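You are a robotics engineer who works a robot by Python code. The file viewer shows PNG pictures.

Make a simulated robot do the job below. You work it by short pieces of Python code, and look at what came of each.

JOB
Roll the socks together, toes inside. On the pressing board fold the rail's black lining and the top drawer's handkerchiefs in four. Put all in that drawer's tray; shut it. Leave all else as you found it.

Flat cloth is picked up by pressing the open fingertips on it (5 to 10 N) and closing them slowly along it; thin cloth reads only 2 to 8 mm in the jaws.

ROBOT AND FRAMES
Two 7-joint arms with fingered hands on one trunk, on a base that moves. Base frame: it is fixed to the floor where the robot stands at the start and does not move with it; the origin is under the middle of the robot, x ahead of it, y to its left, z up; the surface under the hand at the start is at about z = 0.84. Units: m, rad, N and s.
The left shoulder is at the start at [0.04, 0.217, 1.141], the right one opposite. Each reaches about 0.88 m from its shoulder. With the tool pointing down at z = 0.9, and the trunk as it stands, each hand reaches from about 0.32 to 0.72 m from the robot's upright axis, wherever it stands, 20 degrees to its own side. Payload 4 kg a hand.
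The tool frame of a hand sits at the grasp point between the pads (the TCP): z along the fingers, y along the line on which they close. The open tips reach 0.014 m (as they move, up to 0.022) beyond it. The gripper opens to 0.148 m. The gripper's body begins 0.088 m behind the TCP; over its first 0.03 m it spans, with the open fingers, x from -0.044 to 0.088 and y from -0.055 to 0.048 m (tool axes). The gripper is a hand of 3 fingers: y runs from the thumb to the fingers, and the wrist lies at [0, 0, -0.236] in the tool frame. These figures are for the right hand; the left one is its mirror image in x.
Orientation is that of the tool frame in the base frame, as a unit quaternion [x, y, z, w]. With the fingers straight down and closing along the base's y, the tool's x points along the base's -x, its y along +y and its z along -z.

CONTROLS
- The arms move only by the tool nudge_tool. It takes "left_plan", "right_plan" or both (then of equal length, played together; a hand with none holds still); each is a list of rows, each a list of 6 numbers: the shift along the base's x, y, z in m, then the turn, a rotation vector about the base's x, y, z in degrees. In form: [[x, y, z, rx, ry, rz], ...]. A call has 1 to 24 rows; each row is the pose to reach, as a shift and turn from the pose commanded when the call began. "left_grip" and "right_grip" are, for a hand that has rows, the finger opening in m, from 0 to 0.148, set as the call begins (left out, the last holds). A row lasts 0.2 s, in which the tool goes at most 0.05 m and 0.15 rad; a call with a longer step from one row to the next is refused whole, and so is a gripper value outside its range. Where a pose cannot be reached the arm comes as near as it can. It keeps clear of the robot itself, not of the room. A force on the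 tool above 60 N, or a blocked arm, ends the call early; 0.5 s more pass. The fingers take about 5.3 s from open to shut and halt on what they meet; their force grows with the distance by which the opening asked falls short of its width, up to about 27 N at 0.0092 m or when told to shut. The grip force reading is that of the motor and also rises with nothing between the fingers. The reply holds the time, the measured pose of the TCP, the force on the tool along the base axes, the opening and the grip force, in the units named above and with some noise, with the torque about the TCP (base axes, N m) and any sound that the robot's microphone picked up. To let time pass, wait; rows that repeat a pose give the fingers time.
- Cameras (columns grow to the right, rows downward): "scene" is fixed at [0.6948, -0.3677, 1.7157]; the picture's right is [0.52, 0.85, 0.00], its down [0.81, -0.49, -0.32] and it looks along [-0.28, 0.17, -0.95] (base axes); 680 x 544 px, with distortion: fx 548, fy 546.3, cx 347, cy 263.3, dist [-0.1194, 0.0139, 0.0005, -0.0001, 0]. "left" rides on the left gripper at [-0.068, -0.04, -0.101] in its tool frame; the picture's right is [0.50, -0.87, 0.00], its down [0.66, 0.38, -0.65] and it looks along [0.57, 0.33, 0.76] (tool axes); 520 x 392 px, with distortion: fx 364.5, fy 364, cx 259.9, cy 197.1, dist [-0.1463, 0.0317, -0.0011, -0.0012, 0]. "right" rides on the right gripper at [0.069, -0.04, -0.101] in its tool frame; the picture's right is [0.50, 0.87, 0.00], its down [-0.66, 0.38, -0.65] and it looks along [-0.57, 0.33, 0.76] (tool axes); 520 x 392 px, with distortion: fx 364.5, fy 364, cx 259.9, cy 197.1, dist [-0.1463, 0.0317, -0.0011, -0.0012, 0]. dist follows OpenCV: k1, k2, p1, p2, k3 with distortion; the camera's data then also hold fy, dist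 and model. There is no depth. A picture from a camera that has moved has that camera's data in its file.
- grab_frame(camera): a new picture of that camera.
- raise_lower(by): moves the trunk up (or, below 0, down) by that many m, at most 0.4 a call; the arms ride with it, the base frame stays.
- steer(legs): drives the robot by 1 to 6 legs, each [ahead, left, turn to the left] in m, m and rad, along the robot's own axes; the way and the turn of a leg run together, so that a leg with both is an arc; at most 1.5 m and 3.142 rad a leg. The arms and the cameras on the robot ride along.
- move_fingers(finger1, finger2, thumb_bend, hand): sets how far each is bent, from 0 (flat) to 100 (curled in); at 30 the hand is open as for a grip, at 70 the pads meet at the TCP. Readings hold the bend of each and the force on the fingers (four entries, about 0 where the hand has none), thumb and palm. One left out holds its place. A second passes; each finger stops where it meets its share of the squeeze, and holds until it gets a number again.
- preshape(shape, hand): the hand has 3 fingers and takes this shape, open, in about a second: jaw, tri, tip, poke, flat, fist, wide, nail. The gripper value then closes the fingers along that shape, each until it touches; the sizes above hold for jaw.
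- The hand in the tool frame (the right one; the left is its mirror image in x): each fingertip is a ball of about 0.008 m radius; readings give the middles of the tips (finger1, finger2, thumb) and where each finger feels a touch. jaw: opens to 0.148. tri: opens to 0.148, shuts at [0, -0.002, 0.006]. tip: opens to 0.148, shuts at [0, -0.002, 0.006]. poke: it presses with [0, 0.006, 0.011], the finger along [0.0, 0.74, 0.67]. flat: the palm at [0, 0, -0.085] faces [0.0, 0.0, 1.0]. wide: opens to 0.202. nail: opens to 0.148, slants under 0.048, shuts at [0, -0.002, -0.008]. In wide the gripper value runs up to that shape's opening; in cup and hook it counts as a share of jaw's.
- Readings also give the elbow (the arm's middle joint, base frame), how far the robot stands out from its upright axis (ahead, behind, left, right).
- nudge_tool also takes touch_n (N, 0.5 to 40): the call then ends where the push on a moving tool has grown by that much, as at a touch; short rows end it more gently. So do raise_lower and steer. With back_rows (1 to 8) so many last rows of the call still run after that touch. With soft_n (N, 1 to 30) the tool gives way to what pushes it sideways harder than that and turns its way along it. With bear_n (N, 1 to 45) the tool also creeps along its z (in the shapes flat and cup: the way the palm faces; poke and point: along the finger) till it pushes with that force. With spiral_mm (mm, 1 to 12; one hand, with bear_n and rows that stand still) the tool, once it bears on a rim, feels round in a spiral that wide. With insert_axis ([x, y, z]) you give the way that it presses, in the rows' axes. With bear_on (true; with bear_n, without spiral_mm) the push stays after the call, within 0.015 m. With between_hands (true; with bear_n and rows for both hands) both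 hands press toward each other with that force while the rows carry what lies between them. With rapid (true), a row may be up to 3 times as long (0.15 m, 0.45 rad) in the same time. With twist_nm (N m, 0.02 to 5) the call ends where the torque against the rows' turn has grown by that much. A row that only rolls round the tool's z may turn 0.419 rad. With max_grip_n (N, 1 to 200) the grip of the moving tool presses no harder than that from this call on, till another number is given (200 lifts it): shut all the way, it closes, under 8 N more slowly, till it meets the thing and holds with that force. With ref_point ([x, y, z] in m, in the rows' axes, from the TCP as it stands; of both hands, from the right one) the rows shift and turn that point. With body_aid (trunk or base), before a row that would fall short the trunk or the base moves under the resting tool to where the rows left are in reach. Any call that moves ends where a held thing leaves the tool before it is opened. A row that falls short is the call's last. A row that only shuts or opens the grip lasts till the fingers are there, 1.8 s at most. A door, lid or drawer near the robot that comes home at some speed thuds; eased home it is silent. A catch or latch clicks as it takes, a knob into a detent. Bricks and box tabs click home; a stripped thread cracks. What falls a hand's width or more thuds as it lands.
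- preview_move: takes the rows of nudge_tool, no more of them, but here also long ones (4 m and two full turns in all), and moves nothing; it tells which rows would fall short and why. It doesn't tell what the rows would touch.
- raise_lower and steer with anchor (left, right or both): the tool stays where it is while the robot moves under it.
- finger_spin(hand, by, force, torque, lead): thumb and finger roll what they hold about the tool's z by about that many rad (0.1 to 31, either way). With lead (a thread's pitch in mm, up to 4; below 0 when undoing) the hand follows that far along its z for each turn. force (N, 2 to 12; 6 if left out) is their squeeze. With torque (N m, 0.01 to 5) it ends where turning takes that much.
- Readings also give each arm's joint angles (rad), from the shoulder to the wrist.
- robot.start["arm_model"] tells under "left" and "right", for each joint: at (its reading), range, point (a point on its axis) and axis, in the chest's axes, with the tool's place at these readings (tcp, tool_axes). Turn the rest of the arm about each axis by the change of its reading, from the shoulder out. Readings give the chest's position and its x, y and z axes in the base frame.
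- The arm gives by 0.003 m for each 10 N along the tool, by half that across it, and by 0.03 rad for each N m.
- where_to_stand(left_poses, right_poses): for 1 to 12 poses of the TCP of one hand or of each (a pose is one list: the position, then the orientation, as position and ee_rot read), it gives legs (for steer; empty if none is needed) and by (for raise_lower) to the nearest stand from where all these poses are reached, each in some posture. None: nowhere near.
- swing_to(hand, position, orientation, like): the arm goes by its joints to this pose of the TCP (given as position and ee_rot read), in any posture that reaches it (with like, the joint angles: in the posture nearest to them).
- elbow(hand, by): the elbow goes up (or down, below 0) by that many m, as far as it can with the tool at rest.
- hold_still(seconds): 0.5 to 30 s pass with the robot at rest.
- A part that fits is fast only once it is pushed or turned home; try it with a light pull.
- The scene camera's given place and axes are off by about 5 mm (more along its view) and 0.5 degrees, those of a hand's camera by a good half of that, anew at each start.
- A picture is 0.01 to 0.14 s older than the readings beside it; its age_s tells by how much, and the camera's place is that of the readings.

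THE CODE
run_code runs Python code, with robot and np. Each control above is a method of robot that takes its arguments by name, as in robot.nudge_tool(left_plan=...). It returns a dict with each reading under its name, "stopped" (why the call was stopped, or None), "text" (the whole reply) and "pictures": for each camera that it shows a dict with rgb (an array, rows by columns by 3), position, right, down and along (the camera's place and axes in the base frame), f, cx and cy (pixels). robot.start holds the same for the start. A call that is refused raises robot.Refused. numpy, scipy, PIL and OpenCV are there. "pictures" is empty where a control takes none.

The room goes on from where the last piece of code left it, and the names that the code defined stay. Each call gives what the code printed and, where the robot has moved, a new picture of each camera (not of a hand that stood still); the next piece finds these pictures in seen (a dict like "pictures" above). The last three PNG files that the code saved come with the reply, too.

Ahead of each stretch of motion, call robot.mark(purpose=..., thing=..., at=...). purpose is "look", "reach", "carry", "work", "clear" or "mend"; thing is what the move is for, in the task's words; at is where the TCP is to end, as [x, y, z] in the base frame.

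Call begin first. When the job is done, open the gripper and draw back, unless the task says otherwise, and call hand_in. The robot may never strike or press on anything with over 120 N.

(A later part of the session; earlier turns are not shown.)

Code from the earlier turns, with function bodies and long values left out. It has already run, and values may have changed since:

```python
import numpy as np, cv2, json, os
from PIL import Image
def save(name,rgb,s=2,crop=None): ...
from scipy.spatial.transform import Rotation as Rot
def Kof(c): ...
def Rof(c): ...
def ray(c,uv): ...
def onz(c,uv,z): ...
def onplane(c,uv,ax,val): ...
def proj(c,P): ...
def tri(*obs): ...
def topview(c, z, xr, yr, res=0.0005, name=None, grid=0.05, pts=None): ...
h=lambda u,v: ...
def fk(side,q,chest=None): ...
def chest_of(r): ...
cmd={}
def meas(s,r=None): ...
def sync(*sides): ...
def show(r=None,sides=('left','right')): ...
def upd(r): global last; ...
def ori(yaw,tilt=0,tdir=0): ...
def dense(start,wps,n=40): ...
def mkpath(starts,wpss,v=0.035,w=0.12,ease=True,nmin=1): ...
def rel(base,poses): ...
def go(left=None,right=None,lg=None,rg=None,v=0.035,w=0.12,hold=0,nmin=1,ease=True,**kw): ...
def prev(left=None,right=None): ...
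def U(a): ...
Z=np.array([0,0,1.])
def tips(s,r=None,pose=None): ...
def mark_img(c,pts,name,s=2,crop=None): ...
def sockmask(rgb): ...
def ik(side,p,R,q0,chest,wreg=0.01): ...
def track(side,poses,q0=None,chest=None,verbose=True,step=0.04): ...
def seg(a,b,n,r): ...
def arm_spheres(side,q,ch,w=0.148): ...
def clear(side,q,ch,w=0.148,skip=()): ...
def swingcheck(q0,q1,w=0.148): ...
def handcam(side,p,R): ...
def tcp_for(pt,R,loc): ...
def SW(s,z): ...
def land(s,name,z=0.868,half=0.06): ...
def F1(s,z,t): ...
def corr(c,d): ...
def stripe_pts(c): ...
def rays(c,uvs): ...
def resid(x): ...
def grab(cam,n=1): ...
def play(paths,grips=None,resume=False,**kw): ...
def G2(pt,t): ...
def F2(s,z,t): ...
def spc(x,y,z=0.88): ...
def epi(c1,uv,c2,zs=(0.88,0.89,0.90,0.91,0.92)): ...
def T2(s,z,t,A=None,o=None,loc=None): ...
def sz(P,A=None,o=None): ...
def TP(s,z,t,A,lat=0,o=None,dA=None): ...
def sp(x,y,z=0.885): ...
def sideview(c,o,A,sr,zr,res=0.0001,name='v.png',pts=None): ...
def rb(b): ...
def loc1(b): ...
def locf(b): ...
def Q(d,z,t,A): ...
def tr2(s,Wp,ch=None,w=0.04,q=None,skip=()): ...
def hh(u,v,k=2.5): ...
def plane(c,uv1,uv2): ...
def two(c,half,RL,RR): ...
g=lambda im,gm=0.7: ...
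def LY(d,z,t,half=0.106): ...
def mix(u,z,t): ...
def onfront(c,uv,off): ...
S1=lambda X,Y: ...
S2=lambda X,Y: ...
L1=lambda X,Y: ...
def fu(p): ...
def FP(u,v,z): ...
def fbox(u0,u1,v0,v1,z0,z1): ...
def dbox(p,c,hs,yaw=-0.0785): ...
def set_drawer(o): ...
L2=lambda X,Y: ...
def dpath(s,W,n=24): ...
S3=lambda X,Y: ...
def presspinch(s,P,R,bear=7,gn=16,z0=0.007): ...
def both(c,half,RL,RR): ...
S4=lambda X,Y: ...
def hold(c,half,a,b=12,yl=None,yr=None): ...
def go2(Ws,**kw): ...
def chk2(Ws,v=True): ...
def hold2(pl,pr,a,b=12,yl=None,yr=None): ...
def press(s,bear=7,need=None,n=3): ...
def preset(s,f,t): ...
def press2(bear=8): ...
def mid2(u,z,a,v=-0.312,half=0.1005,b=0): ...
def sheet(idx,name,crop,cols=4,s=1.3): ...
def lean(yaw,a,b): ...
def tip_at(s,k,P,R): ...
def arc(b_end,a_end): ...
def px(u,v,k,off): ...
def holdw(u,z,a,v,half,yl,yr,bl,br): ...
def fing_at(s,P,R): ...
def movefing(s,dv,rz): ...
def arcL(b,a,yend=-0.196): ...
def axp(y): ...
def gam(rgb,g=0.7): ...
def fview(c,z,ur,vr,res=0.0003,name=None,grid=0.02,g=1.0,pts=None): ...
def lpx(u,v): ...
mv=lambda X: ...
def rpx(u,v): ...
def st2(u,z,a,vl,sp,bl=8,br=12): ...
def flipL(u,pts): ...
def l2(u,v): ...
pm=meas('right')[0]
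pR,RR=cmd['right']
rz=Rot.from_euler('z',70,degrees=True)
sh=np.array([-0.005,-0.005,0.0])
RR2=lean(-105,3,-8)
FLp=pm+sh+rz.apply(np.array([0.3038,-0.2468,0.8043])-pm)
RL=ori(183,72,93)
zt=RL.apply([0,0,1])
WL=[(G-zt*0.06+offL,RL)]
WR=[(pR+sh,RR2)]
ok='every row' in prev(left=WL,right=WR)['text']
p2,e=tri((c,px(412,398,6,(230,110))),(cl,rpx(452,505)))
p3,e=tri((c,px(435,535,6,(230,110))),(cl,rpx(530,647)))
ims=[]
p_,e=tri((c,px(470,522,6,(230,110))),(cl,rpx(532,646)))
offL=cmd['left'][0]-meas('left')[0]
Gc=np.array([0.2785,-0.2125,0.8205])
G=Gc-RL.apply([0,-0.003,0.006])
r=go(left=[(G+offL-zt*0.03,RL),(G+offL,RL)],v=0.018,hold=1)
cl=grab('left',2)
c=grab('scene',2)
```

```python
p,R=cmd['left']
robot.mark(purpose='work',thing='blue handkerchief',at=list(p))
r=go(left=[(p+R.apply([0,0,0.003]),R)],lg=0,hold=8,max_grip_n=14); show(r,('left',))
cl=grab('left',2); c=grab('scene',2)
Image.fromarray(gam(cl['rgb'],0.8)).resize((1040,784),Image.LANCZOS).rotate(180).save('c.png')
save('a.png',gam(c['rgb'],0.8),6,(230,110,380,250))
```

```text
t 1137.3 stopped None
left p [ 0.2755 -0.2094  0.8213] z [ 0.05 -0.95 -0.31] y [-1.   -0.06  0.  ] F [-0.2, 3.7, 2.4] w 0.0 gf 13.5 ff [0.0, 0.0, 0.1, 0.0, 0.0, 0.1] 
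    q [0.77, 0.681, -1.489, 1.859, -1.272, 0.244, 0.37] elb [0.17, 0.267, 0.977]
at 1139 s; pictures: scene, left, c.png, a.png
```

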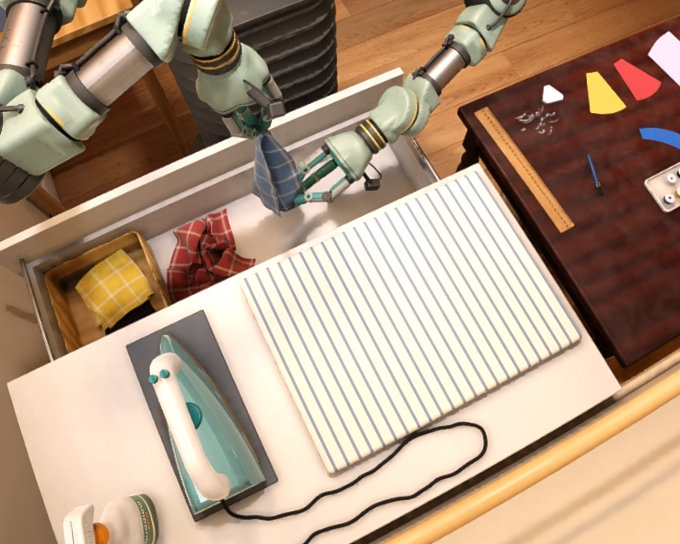

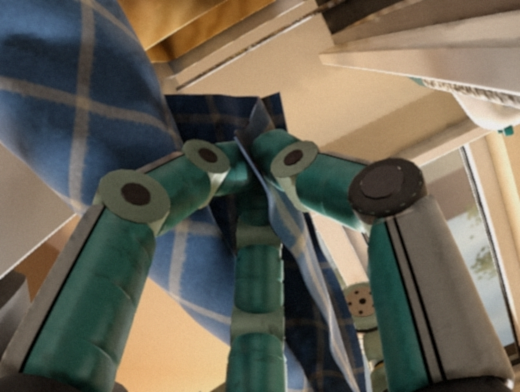

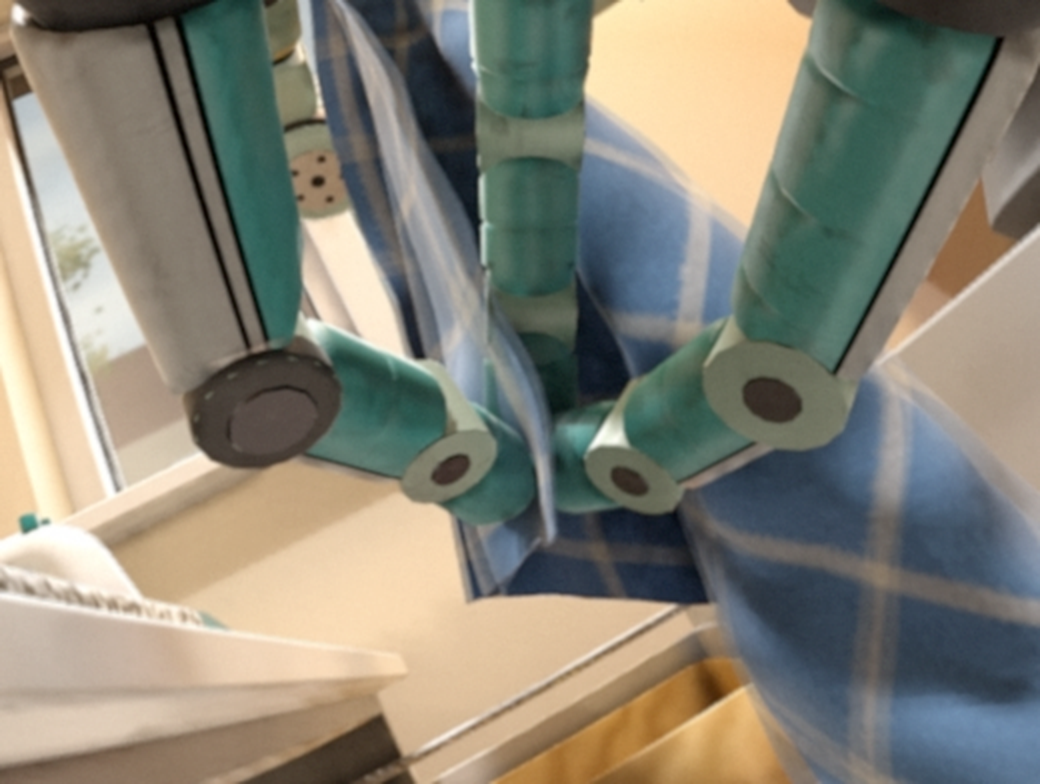

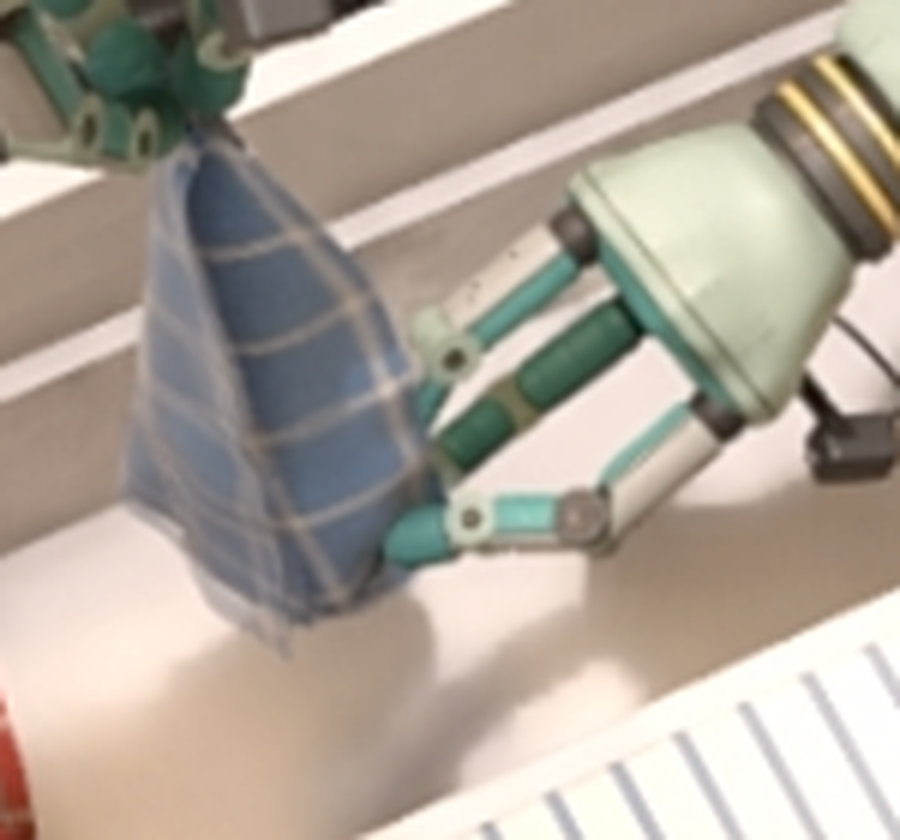

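```python
offL=np.array([0,-0.0015,0.007]); offR=np.array([0,0,0.001])
def sp2(u,z,a,vl,sp,bl=0,br=0,yl=175.5,yr=-184.5):
    return (FP(u,vl,z)+offL,lean(yl,a,bl)),(FP(u,vl-sp,z)+offR,lean(yr,a,-br))
Ws=[((np.array([0.28,-0.135,0.875]),ori(181,55,95)),(np.array([0.252,-0.25,1.03]),lean(-130,3,-10))),
    ((np.array([0.29,-0.05,0.975]),ori(179,30,100)),(np.array([0.272,-0.235,1.035]),lean(-158,4,-10))),
    sp2(-0.07,1.08,8,-0.08,0.208,8,6),
    sp2(-0.03,1.125,12,-0.035,0.212,3,3)]
if chk2(Ws):
    robot.mark(purpose='carry',thing='blue handkerchief',at=list(Ws[-1][0][0]))
    r=go2(Ws,v=0.026,w=0.11); show(r)
    cl=grab('left',1); save('c.png',gam(cl['rgb'],0.8),2)
    cr=grab('right',1); save('b.png',gam(cr['rgb'],0.8),2)
    c=grab('scene',1); save('a.png',gam(c['rgb'],0.8),4,(290,40,560,280))
```

```text
[ 0.28 -0.14  0.88] err 0.000 0.0 q [ 0.97  0.87 -1.45  2.14 -2.04  0.63  1.08] elb [0.18 0.32 1.05] wr [0.26 0.06 1.01]
       [('top', 0.068), ('dleft', 0.114), ('panel', 0.13)]
[ 0.29 -0.05  0.98] err 0.000 0.0 q [ 1.47  0.94 -1.49  2.3  -2.    1.28  1.07] elb [0.2  0.34 1.17] wr [0.27 0.07 1.18]
       [('top', 0.149), ('panel', 0.207), ('dleft', 0.221)]
[0.33 0.02 1.09] err 0.000 0.0 q [ 1.93  0.88 -1.59  2.12 -1.9   1.81  0.69] elb [0.2  0.32 1.28] wr [0.3  0.06 1.32]
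       [('top', 0.24), ('dleft', 0.313), ('panel', 0.318)]
[0.37 0.07 1.13] err 0.000 0.0 q [ 2.06  0.88 -1.67  1.96 -1.95  1.91  0.46] elb [0.19 0.32 1.31] wr [0.32 0.08 1.36]
       [('top', 0.277), ('panel', 0.353), ('dleft', 0.358)]
[ 0.25 -0.25  1.03] err 0.000 0.0 q [ 1.55  0.6  -1.28  2.25  2.32 -1.99 -1.79] elb [ 0.21 -0.56  1.2 ] wr [ 0.24 -0.29  1.26]
       [('top', 0.208), ('panel', 0.24), ('handle', 0.24)]
[ 0.27 -0.24  1.03] err 0.000 0.0 q [ 1.63  0.56 -1.37  2.17  2.27 -1.89 -1.38] elb [ 0.22 -0.55  1.22] wr [ 0.25 -0.27  1.27]
       [('top', 0.203), ('handle', 0.249), ('panel', 0.255)]
[ 0.31 -0.18  1.08] err 0.000 0.0 q [ 1.84  0.36 -1.5   1.96  2.31 -1.85 -0.94] elb [ 0.24 -0.48  1.29] wr [ 0.28 -0.2   1.31]
       [('top', 0.234), ('handle', 0.291), ('panel', 0.313)]
[ 0.35 -0.14  1.13] err 0.000 0.0 q [ 1.93  0.2  -1.51  1.71  2.36 -1.94 -0.99] elb [ 0.24 -0.42  1.32] wr [ 0.3  -0.15  1.36]
       [('top', 0.271), ('handle', 0.325), ('panel', 0.354)]
every row is in reach
left fingertips at the last pose, as now bent (base frame): [[0.365, 0.069, 1.118], [0.367, 0.06, 1.117], [0.377, 0.067, 1.12]]
right fingertips at the last pose, as now bent (base frame): [[0.35, -0.148, 1.118], [0.351, -0.138, 1.117], [0.365, -0.145, 1.121]]
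t 1144.3 stopped None
left p [0.3688 0.0672 1.125 ] z [ 0.2  -0.07 -0.98] y [-0.98  0.07 -0.2 ] F [0.8, -2.4, -0.3] w 0.0 gf 14.2 ff [0.0, 0.1, 0.1, 0.1, 0.0, 0.0] 
    q [2.154, 0.885, -1.801, 1.984, -1.869, 1.798, 0.51] elb [0.178, 0.323, 1.328]
right p [ 0.3536 -0.1432  1.1255] z [ 0.2   0.04 -0.98] y [-0.98  0.08 -0.2 ] F [0.4, 0.2, 0.8] w 0.0 gf 13.8 ff [0.0, 0.0, 0.1, 0.0, 0.0, 0.0] 
    q [1.951, 0.201, -1.527, 1.716, 2.368, -1.909, -1.0] elb [0.24, -0.424, 1.33]
at 1145 s; pictures: scene, right, left, c.png, b.png, a.png
```

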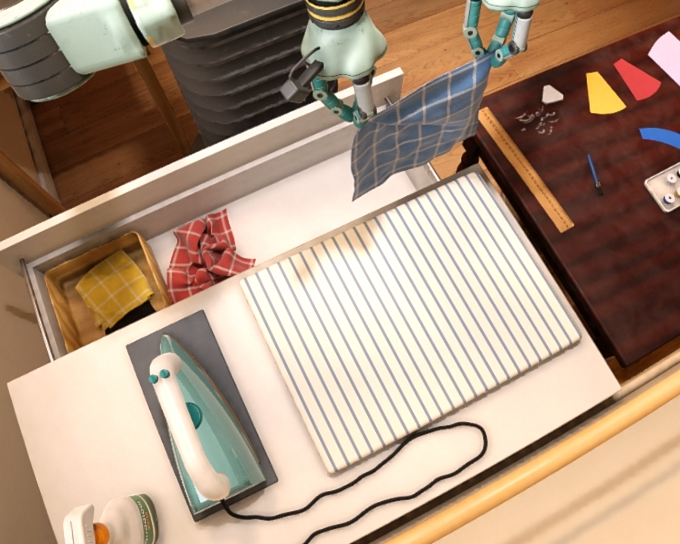

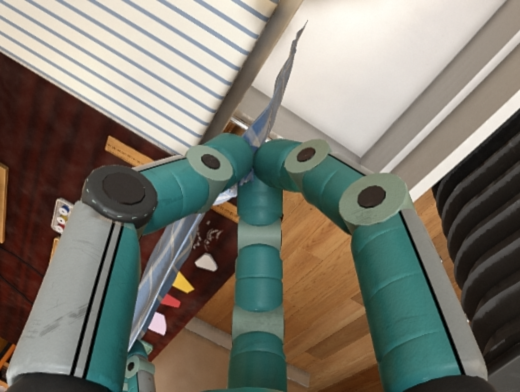

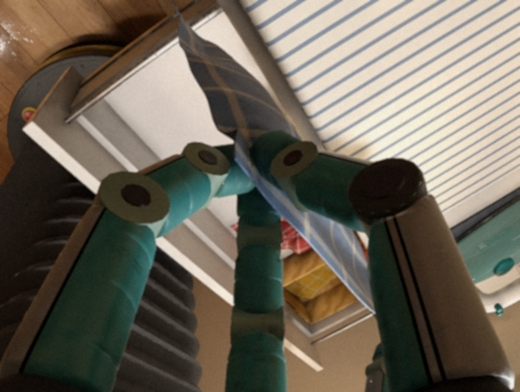

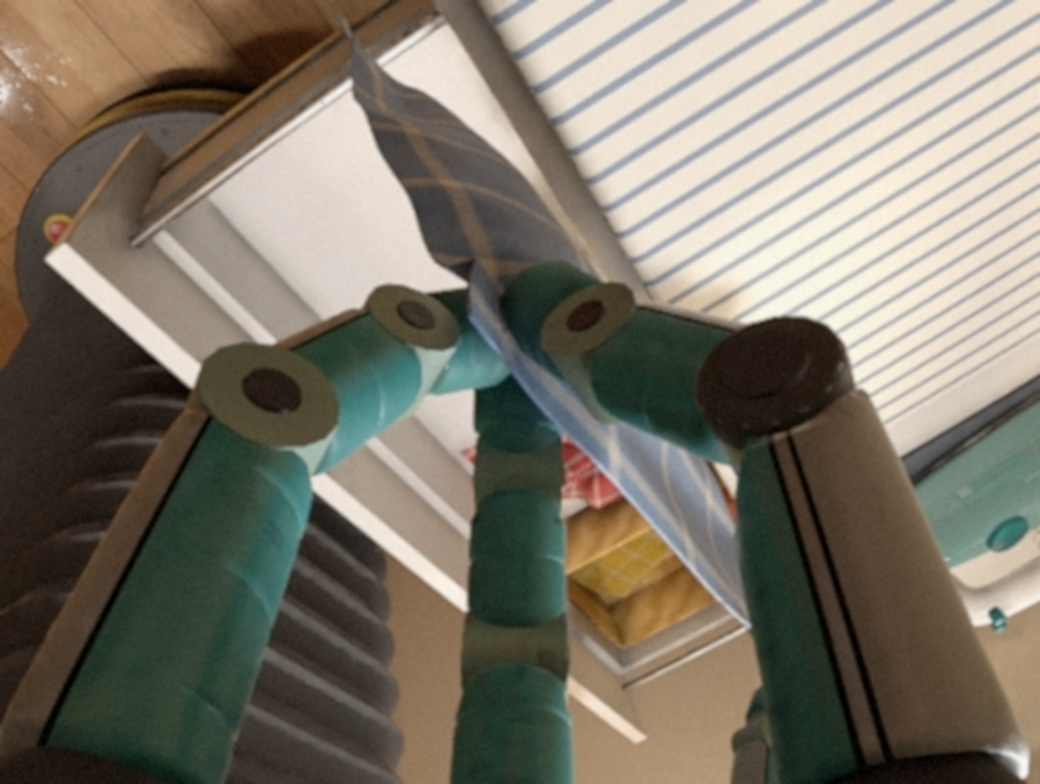

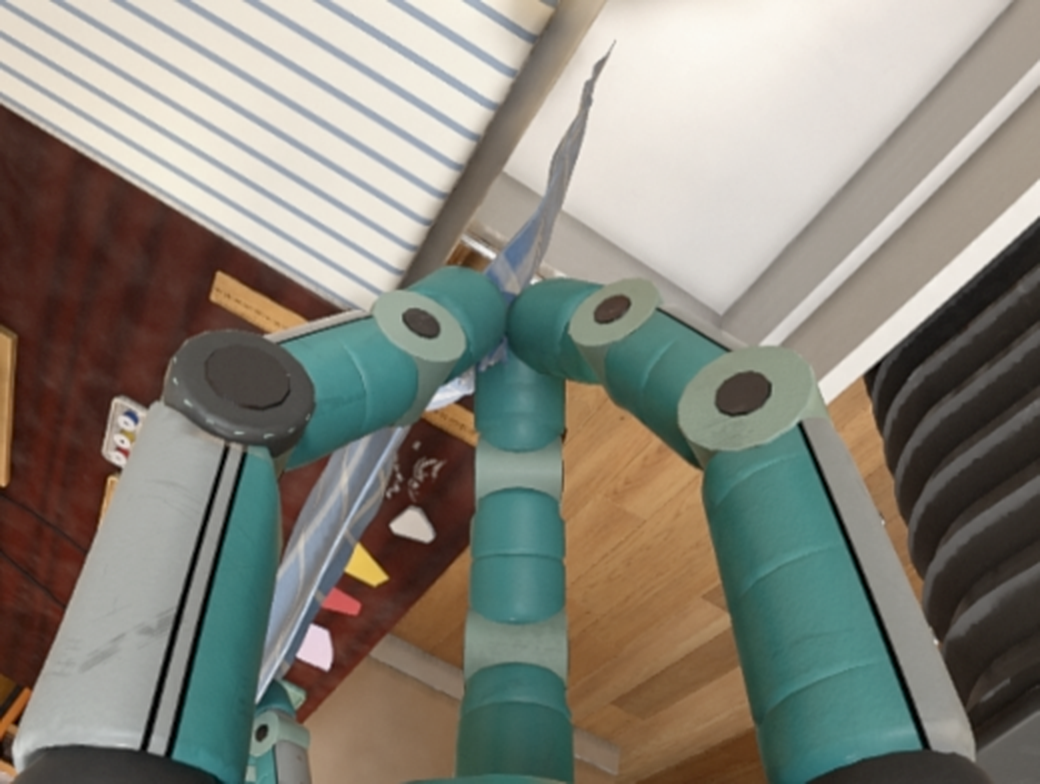

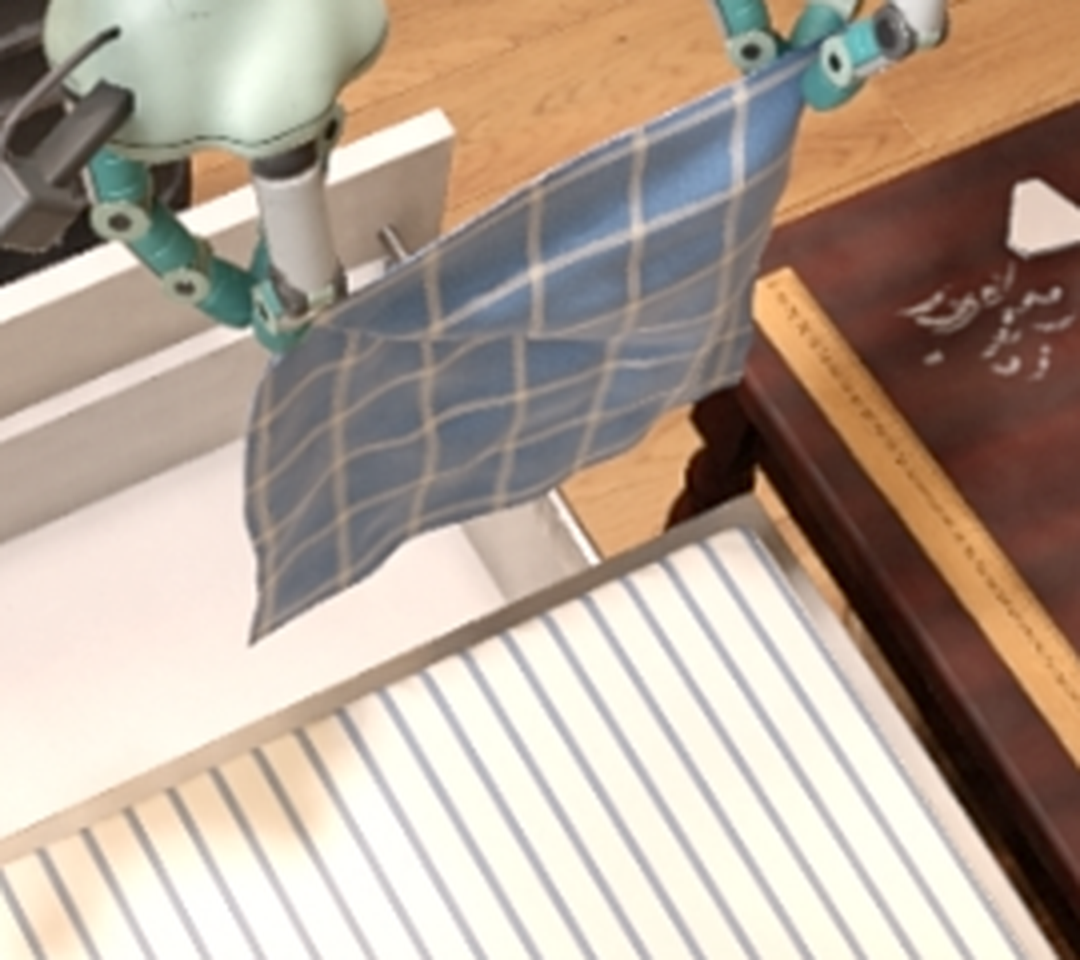

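```python
BR,e=tri((c,px(250,645,4,(290,40))),(cr,px(614,42,2,(0,0)))); print(np.round(fu(BR),4),e)
BL,e=tri((c,px(743,378,4,(290,40))),(cl,px(342,20,2,(0,0)))); print(np.round(fu(BL),4),e,np.linalg.norm(BL-BR))
print(fu(meas('left')[0]),fu(meas('right')[0]))
```

```text
[-0.0178 -0.2542  0.8874] [0.0, 0.0]
[-0.0398 -0.0033  0.8887] [0.0031, 0.0031] 0.25195665784840543
[-0.0305 -0.0353  1.125 ] [-0.0292 -0.2462  1.1255]
at 1145 s; pictures: none, as the robot has not moved
```

```python
Ws=[sp2(0.06,1.125,18,-0.034,0.212,2,2),sp2(0.15,1.12,24,-0.034,0.212,2,2),sp2(0.175,1.105,26,-0.034,0.212,2,2)]
Wd=[sp2(0.172,1.088,25,-0.034,0.212,2,2),sp2(0.14,1.072,23,-0.034,0.212,2,2),sp2(0.085,1.05,19,-0.034,0.212,2,2),sp2(0.025,1.025,14,-0.034,0.212,2,2)]
if chk2(Ws+Wd,False):
    robot.mark(purpose='work',thing='blue handkerchief',at=list(Wd[-1][0][0]))
    r=go2(Ws,v=0.02,w=0.1,hold=2)
    r=go2(Wd,v=0.018,w=0.1); show(r)
    cl=grab('left',1); save('c.png',gam(cl['rgb'],0.9),2)
    cr=grab('right',1); save('b.png',gam(cr['rgb'],0.9),2)
    c=grab('scene',3); fview(c,0.863,(-0.04,0.22),(-0.30,0.03),res=0.00035,name='a.png')
```

```text
every row is in reach
left fingertips at the last pose, as now bent (base frame): [[0.421, 0.066, 1.018], [0.422, 0.055, 1.017], [0.432, 0.064, 1.02]]
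right fingertips at the last pose, as now bent (base frame): [[0.406, -0.153, 1.018], [0.407, -0.142, 1.017], [0.42, -0.148, 1.022]]
t 1152.1 stopped None
left p [0.4242 0.0641 1.0252] z [ 0.24 -0.05 -0.97] y [-0.97  0.07 -0.24] F [1.9, -1.8, 0.4] w 0.0 gf 14.1 ff [0.0, 0.0, 0.0, 0.0, 0.0, 0.0] 
    q [1.929, 0.843, -1.861, 1.918, -2.026, 1.576, 0.604] elb [0.212, 0.31, 1.277]
right p [ 0.4084 -0.1465  1.0252] z [ 0.24  0.02 -0.97] y [-0.97  0.08 -0.24] F [0.7, 0.5, 2.5] w 0.0 gf 13.7 ff [0.0, 0.0, 0.0, 0.0, 0.2, 0.0] 
    q [1.702, 0.178, -1.543, 1.639, 2.063, -1.881, -1.082] elb [0.264, -0.418, 1.241]
at 1152 s; pictures: scene, right, left, c.png, b.png, a.png
```

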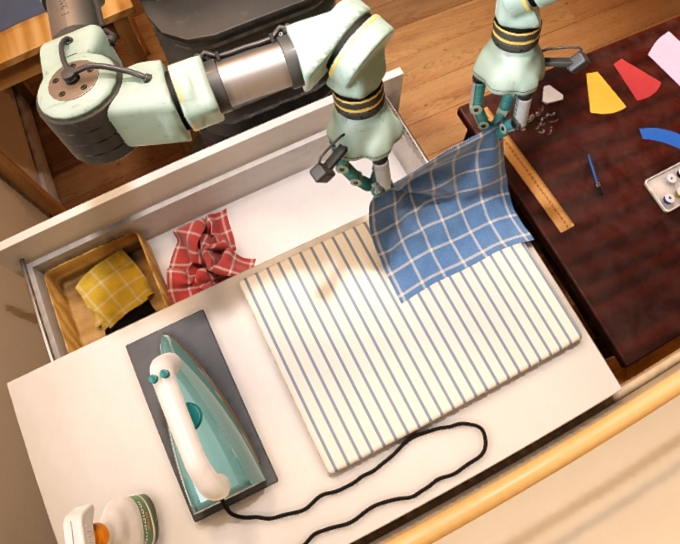

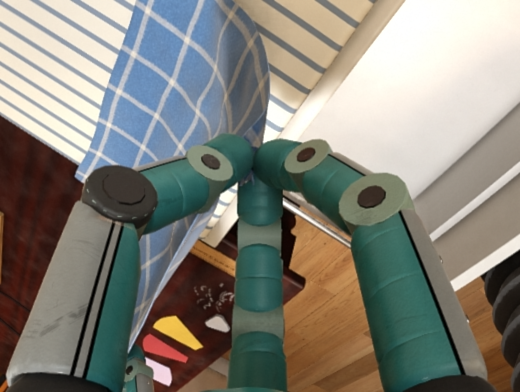

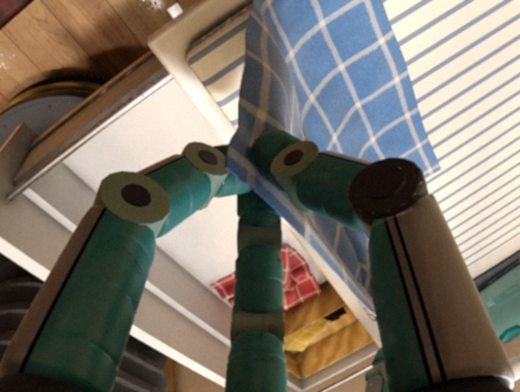

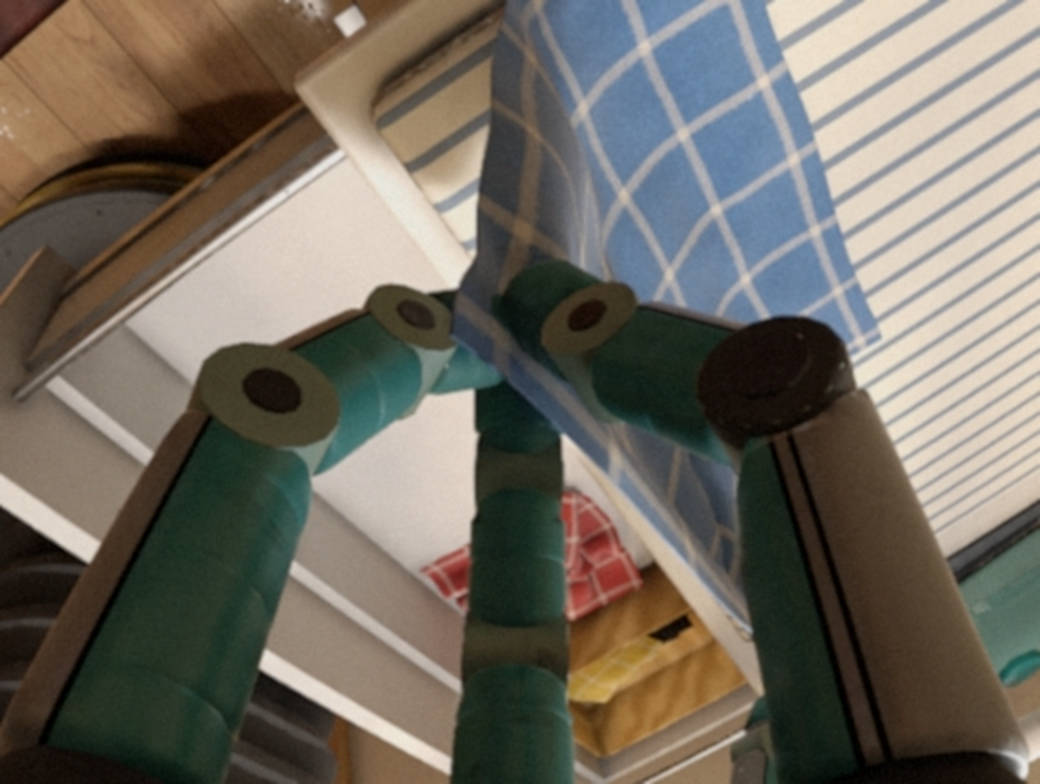

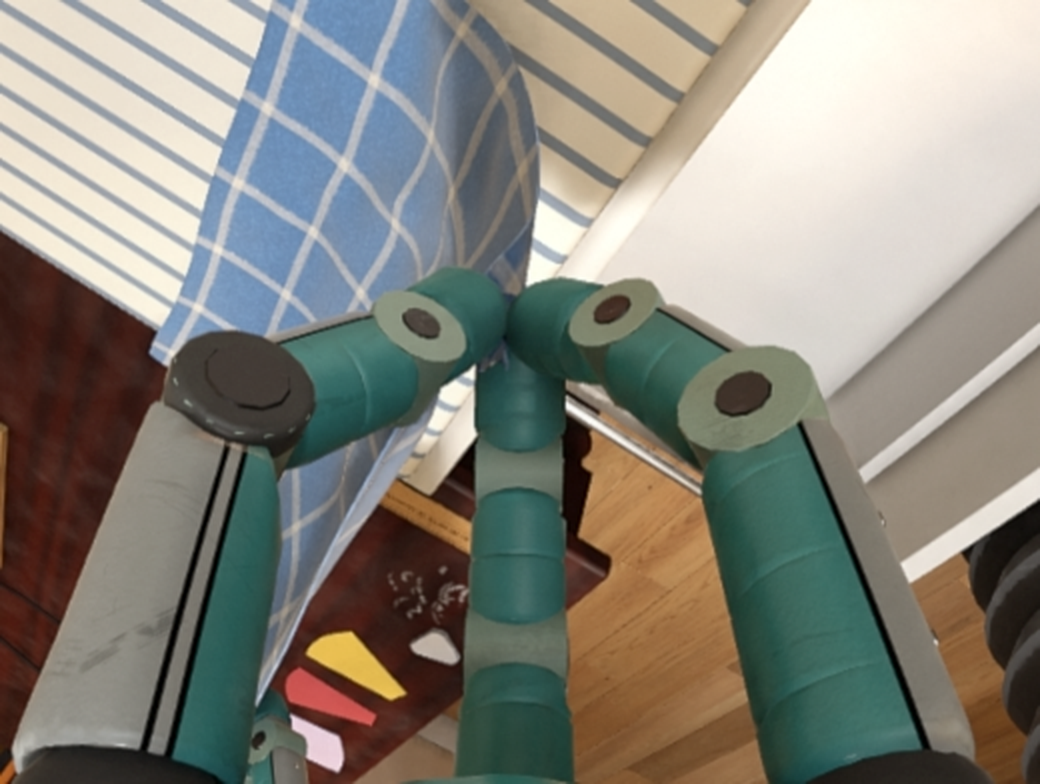

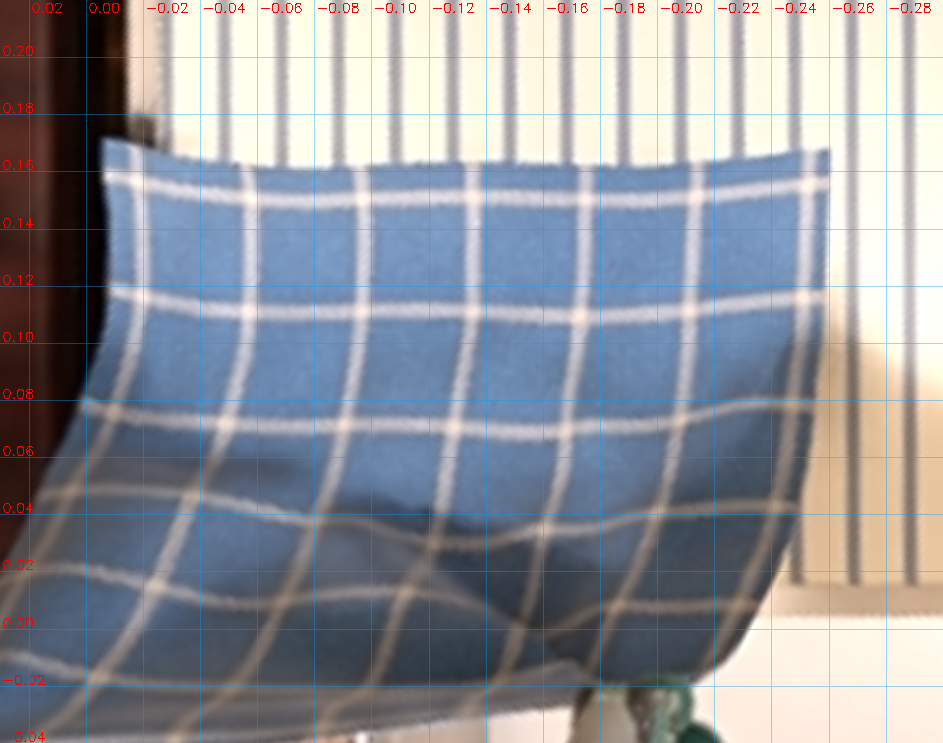

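```python
Wd=[sp2(-0.022,1.023,12,-0.024,0.212,2,2)]
r=go2(Wd,v=0.014,w=0.1); show(r)
c=grab('scene',3); fview(c,0.863,(-0.04,0.22),(-0.30,0.03),res=0.00035,name='a.png')
```

```text
t 1153.6 stopped None
left p [0.3781 0.0782 1.0229] z [ 0.2  -0.05 -0.98] y [-0.98  0.07 -0.2 ] F [0.6, -3.5, -0.4] w 0.0 gf 13.9 ff [0.1, 0.0, 0.1, 0.0, 0.0, 0.1] 
    q [1.953, 0.927, -1.861, 2.065, -2.023, 1.623, 0.641] elb [0.191, 0.333, 1.275]
right p [ 0.3621 -0.134   1.0236] z [ 0.21  0.02 -0.98] y [-0.97  0.08 -0.21] F [0.9, 1.0, 1.6] w 0.0 gf 13.8 ff [0.0, 0.0, 0.0, 0.0, 0.1, 0.0] 
    q [1.738, 0.171, -1.573, 1.772, 2.114, -1.859, -0.951] elb [0.263, -0.416, 1.254]
at 1154 s; pictures: scene, right, left, a.png
```

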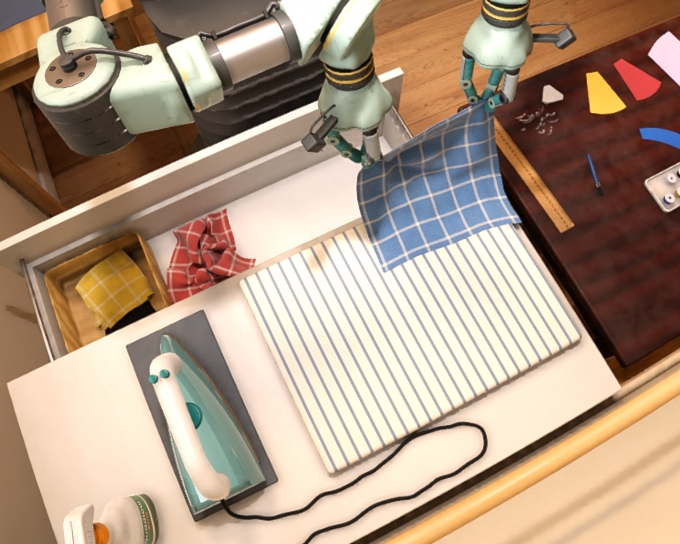

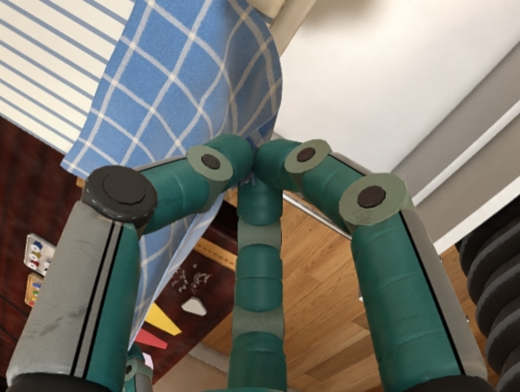

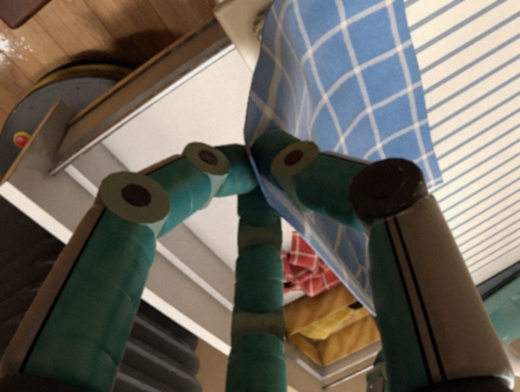

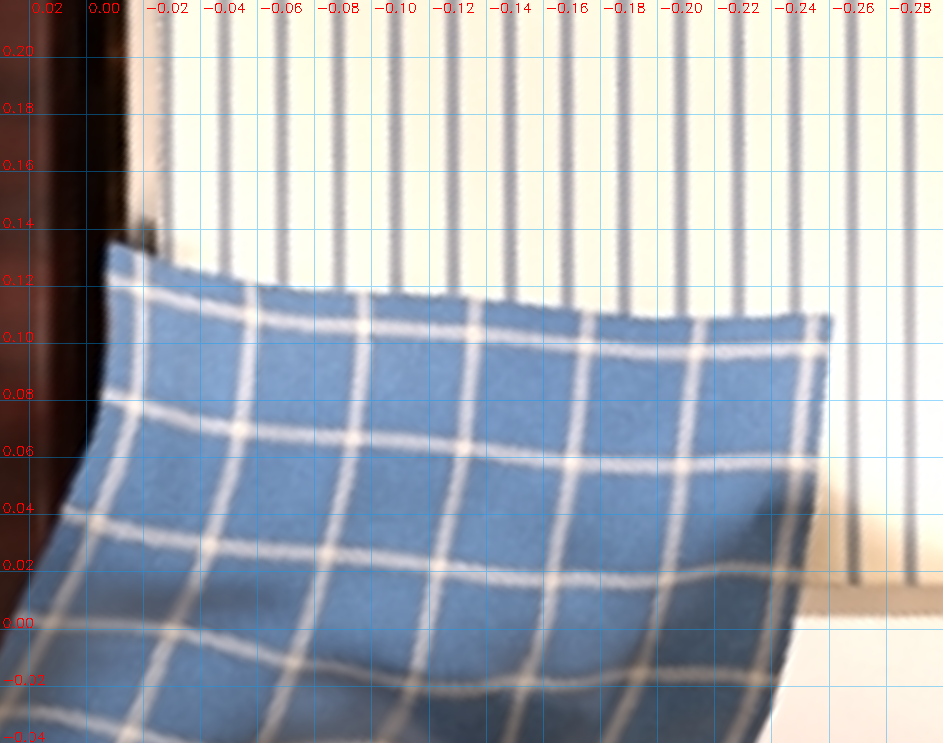

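```python
cl=grab('left',3); cr=grab('right',3)
save('a.png',gam(cl['rgb'],0.6),6,(180,80,340,230))
save('b.png',gam(cr['rgb'],0.6),6,(180,80,340,230))
save('c.png',gam(c['rgb'],0.8),4,(330,70,560,290))
```

```text
at 1154 s; pictures: a.png, b.png, c.png
```

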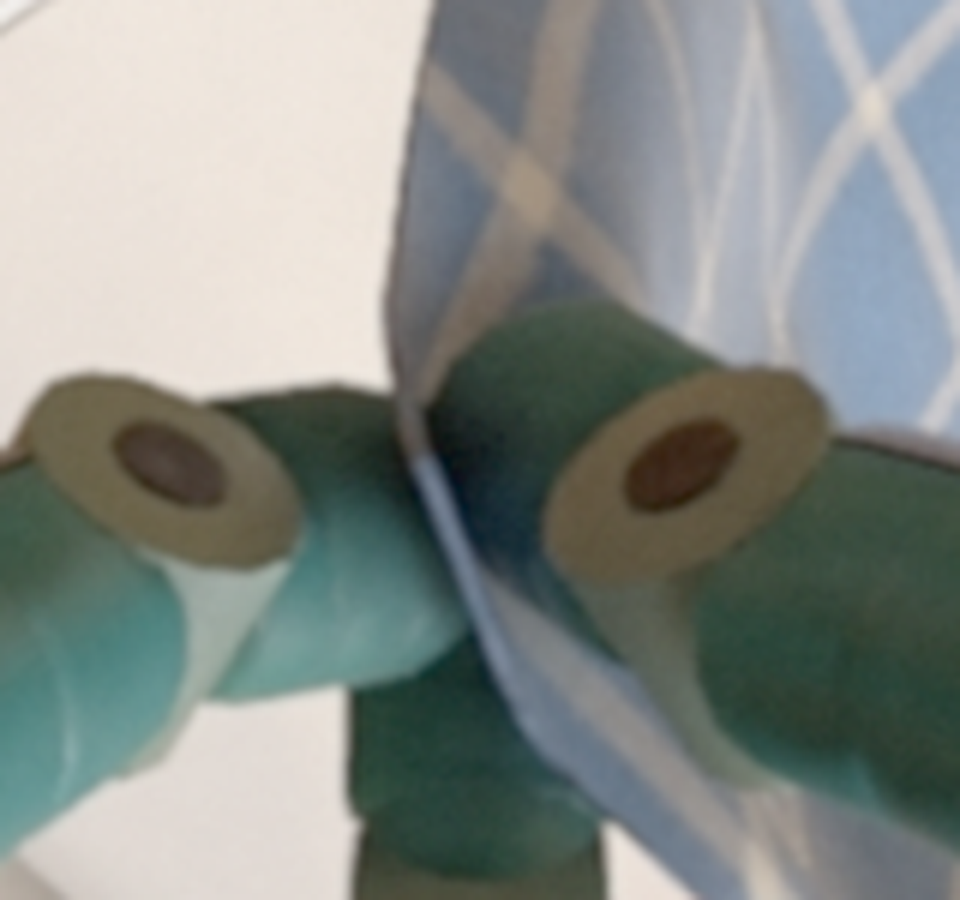

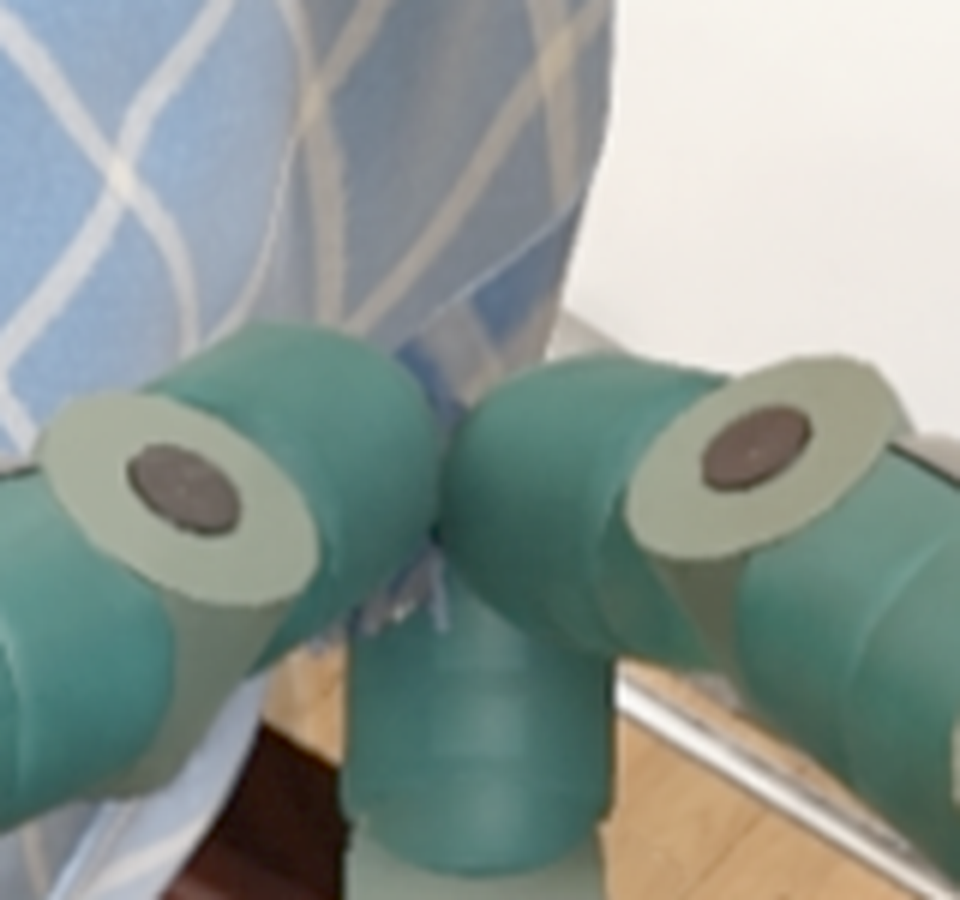

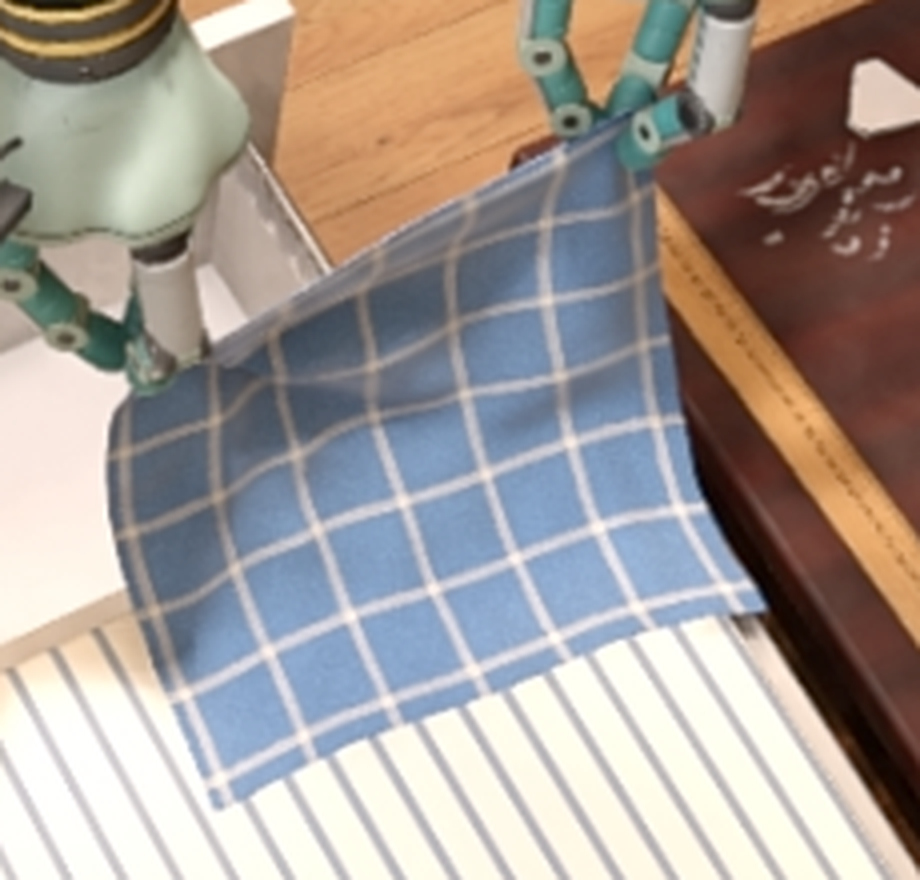

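```python
Wd=[((FP(-0.044,-0.020,1.022)+offL,lean(175.5,11,2)),(FP(-0.020,-0.227,1.018)+offR,lean(-184.5,12,-2)))]
r=go2(Wd,v=0.012,w=0.1); show(r)
c=grab('scene',3); fview(c,0.863,(-0.04,0.22),(-0.30,0.03),res=0.00035,name='a.png')
```

```text
t 1154.4 stopped None
left p [0.3568 0.0837 1.0216] z [ 0.19 -0.05 -0.98] y [-0.98  0.07 -0.2 ] F [0.9, -0.9, 1.1] w 0.0 gf 14.1 ff [0.0, 0.1, 0.0, 0.0, 0.0, 0.1] 
    q [1.963, 0.963, -1.861, 2.138, -2.032, 1.644, 0.668] elb [0.182, 0.343, 1.273]
right p [ 0.3643 -0.125   1.0188] z [ 0.21  0.02 -0.98] y [-0.98  0.08 -0.21] F [0.3, -0.9, 0.9] w 0.0 gf 14.0 ff [0.0, 0.0, 0.0, 0.1, 0.1, 0.0] 
    q [1.73, 0.147, -1.576, 1.745, 2.101, -1.855, -0.953] elb [0.265, -0.407, 1.25]
at 1155 s; pictures: scene, right, left, a.png
```

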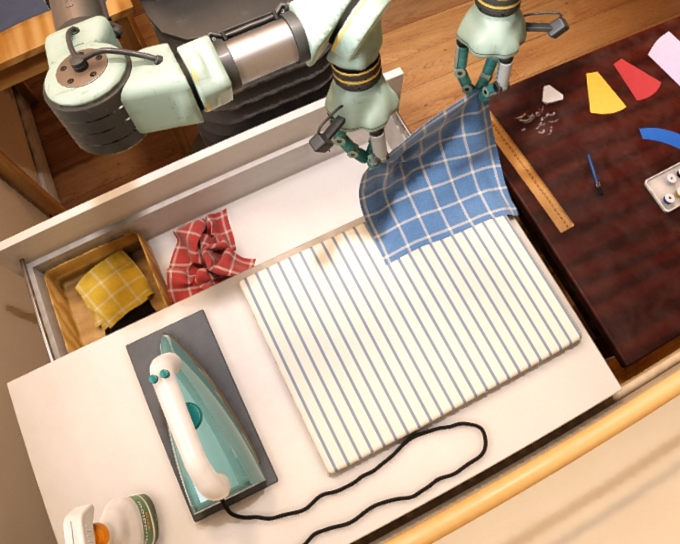

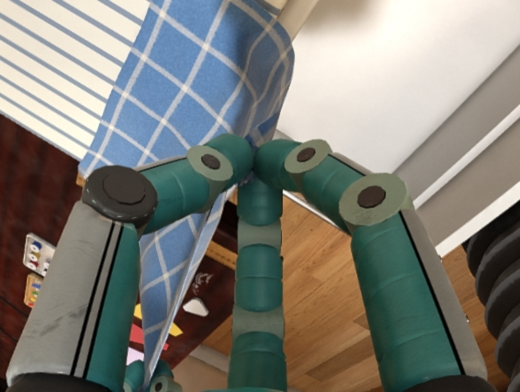

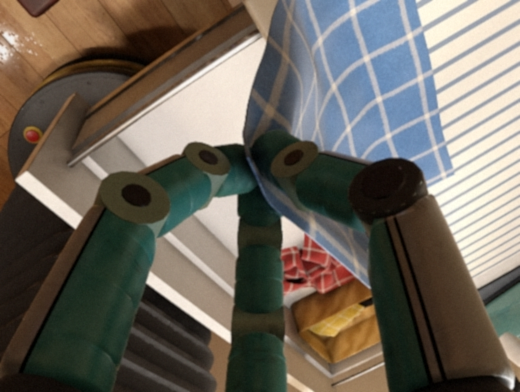

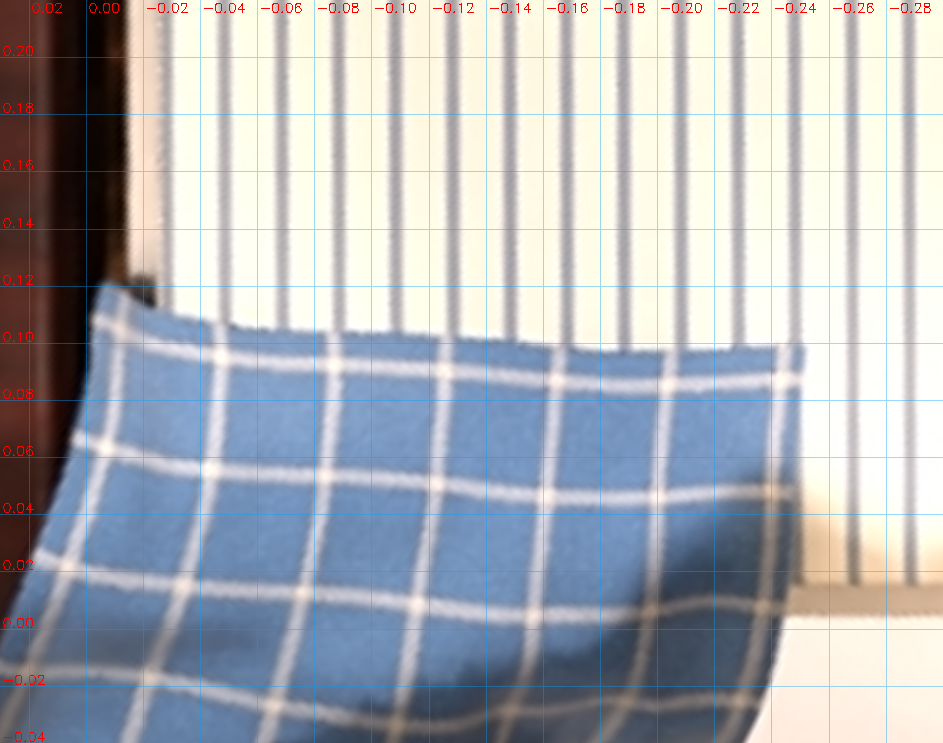

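```python
robot.mark(purpose='mend',thing='blue handkerchief',at=list(FP(0.13,-0.02,1.09)))
def sp3(u,z,a,vl,dz=0,sp=0.209):
    return (FP(u,vl,z+dz)+offL,lean(175.5,a,2)),(FP(u,vl-sp,z)+offR,lean(-184.5,a,-2))
Wd=[sp3(0.03,1.065,15,-0.021,0.003),sp3(0.10,1.10,20,-0.022,0.005),sp3(0.135,1.108,23,-0.022,0.005)]
r=go2(Wd,v=0.018,w=0.1,hold=2); show(r)
c=grab('scene',1); cl=grab('left',1); cr=grab('right',1)
save('a.png',gam(c['rgb'],0.8),4,(350,120,600,340)); save('b.png',gam(cr['rgb'],0.8),2); save('c.png',gam(cl['rgb'],0.8),2)
```

```text
t 1157.8 stopped None
left p [0.5346 0.0681 1.1131] z [ 0.38 -0.06 -0.92] y [-0.92  0.06 -0.39] F [1.2, -1.4, -0.1] w 0.0 gf 14.0 ff [0.1, 0.0, 0.1, 0.0, 0.0, 0.0] 
    q [1.995, 0.705, -1.819, 1.499, -1.977, 1.569, 0.33] elb [0.232, 0.269, 1.309]
right p [ 0.5191 -0.1411  1.1088] z [ 0.39 -0.   -0.92] y [-0.92  0.08 -0.39] F [0.6, -0.3, 1.9] w 0.0 gf 14.1 ff [0.0, 0.1, 0.0, 0.0, 0.0, 0.0] 
    q [1.773, 0.037, -1.445, 1.164, 1.969, -1.909, -1.407] elb [0.265, -0.367, 1.27]
at 1159 s; pictures: scene, right, left, a.png, b.png, c.png
```

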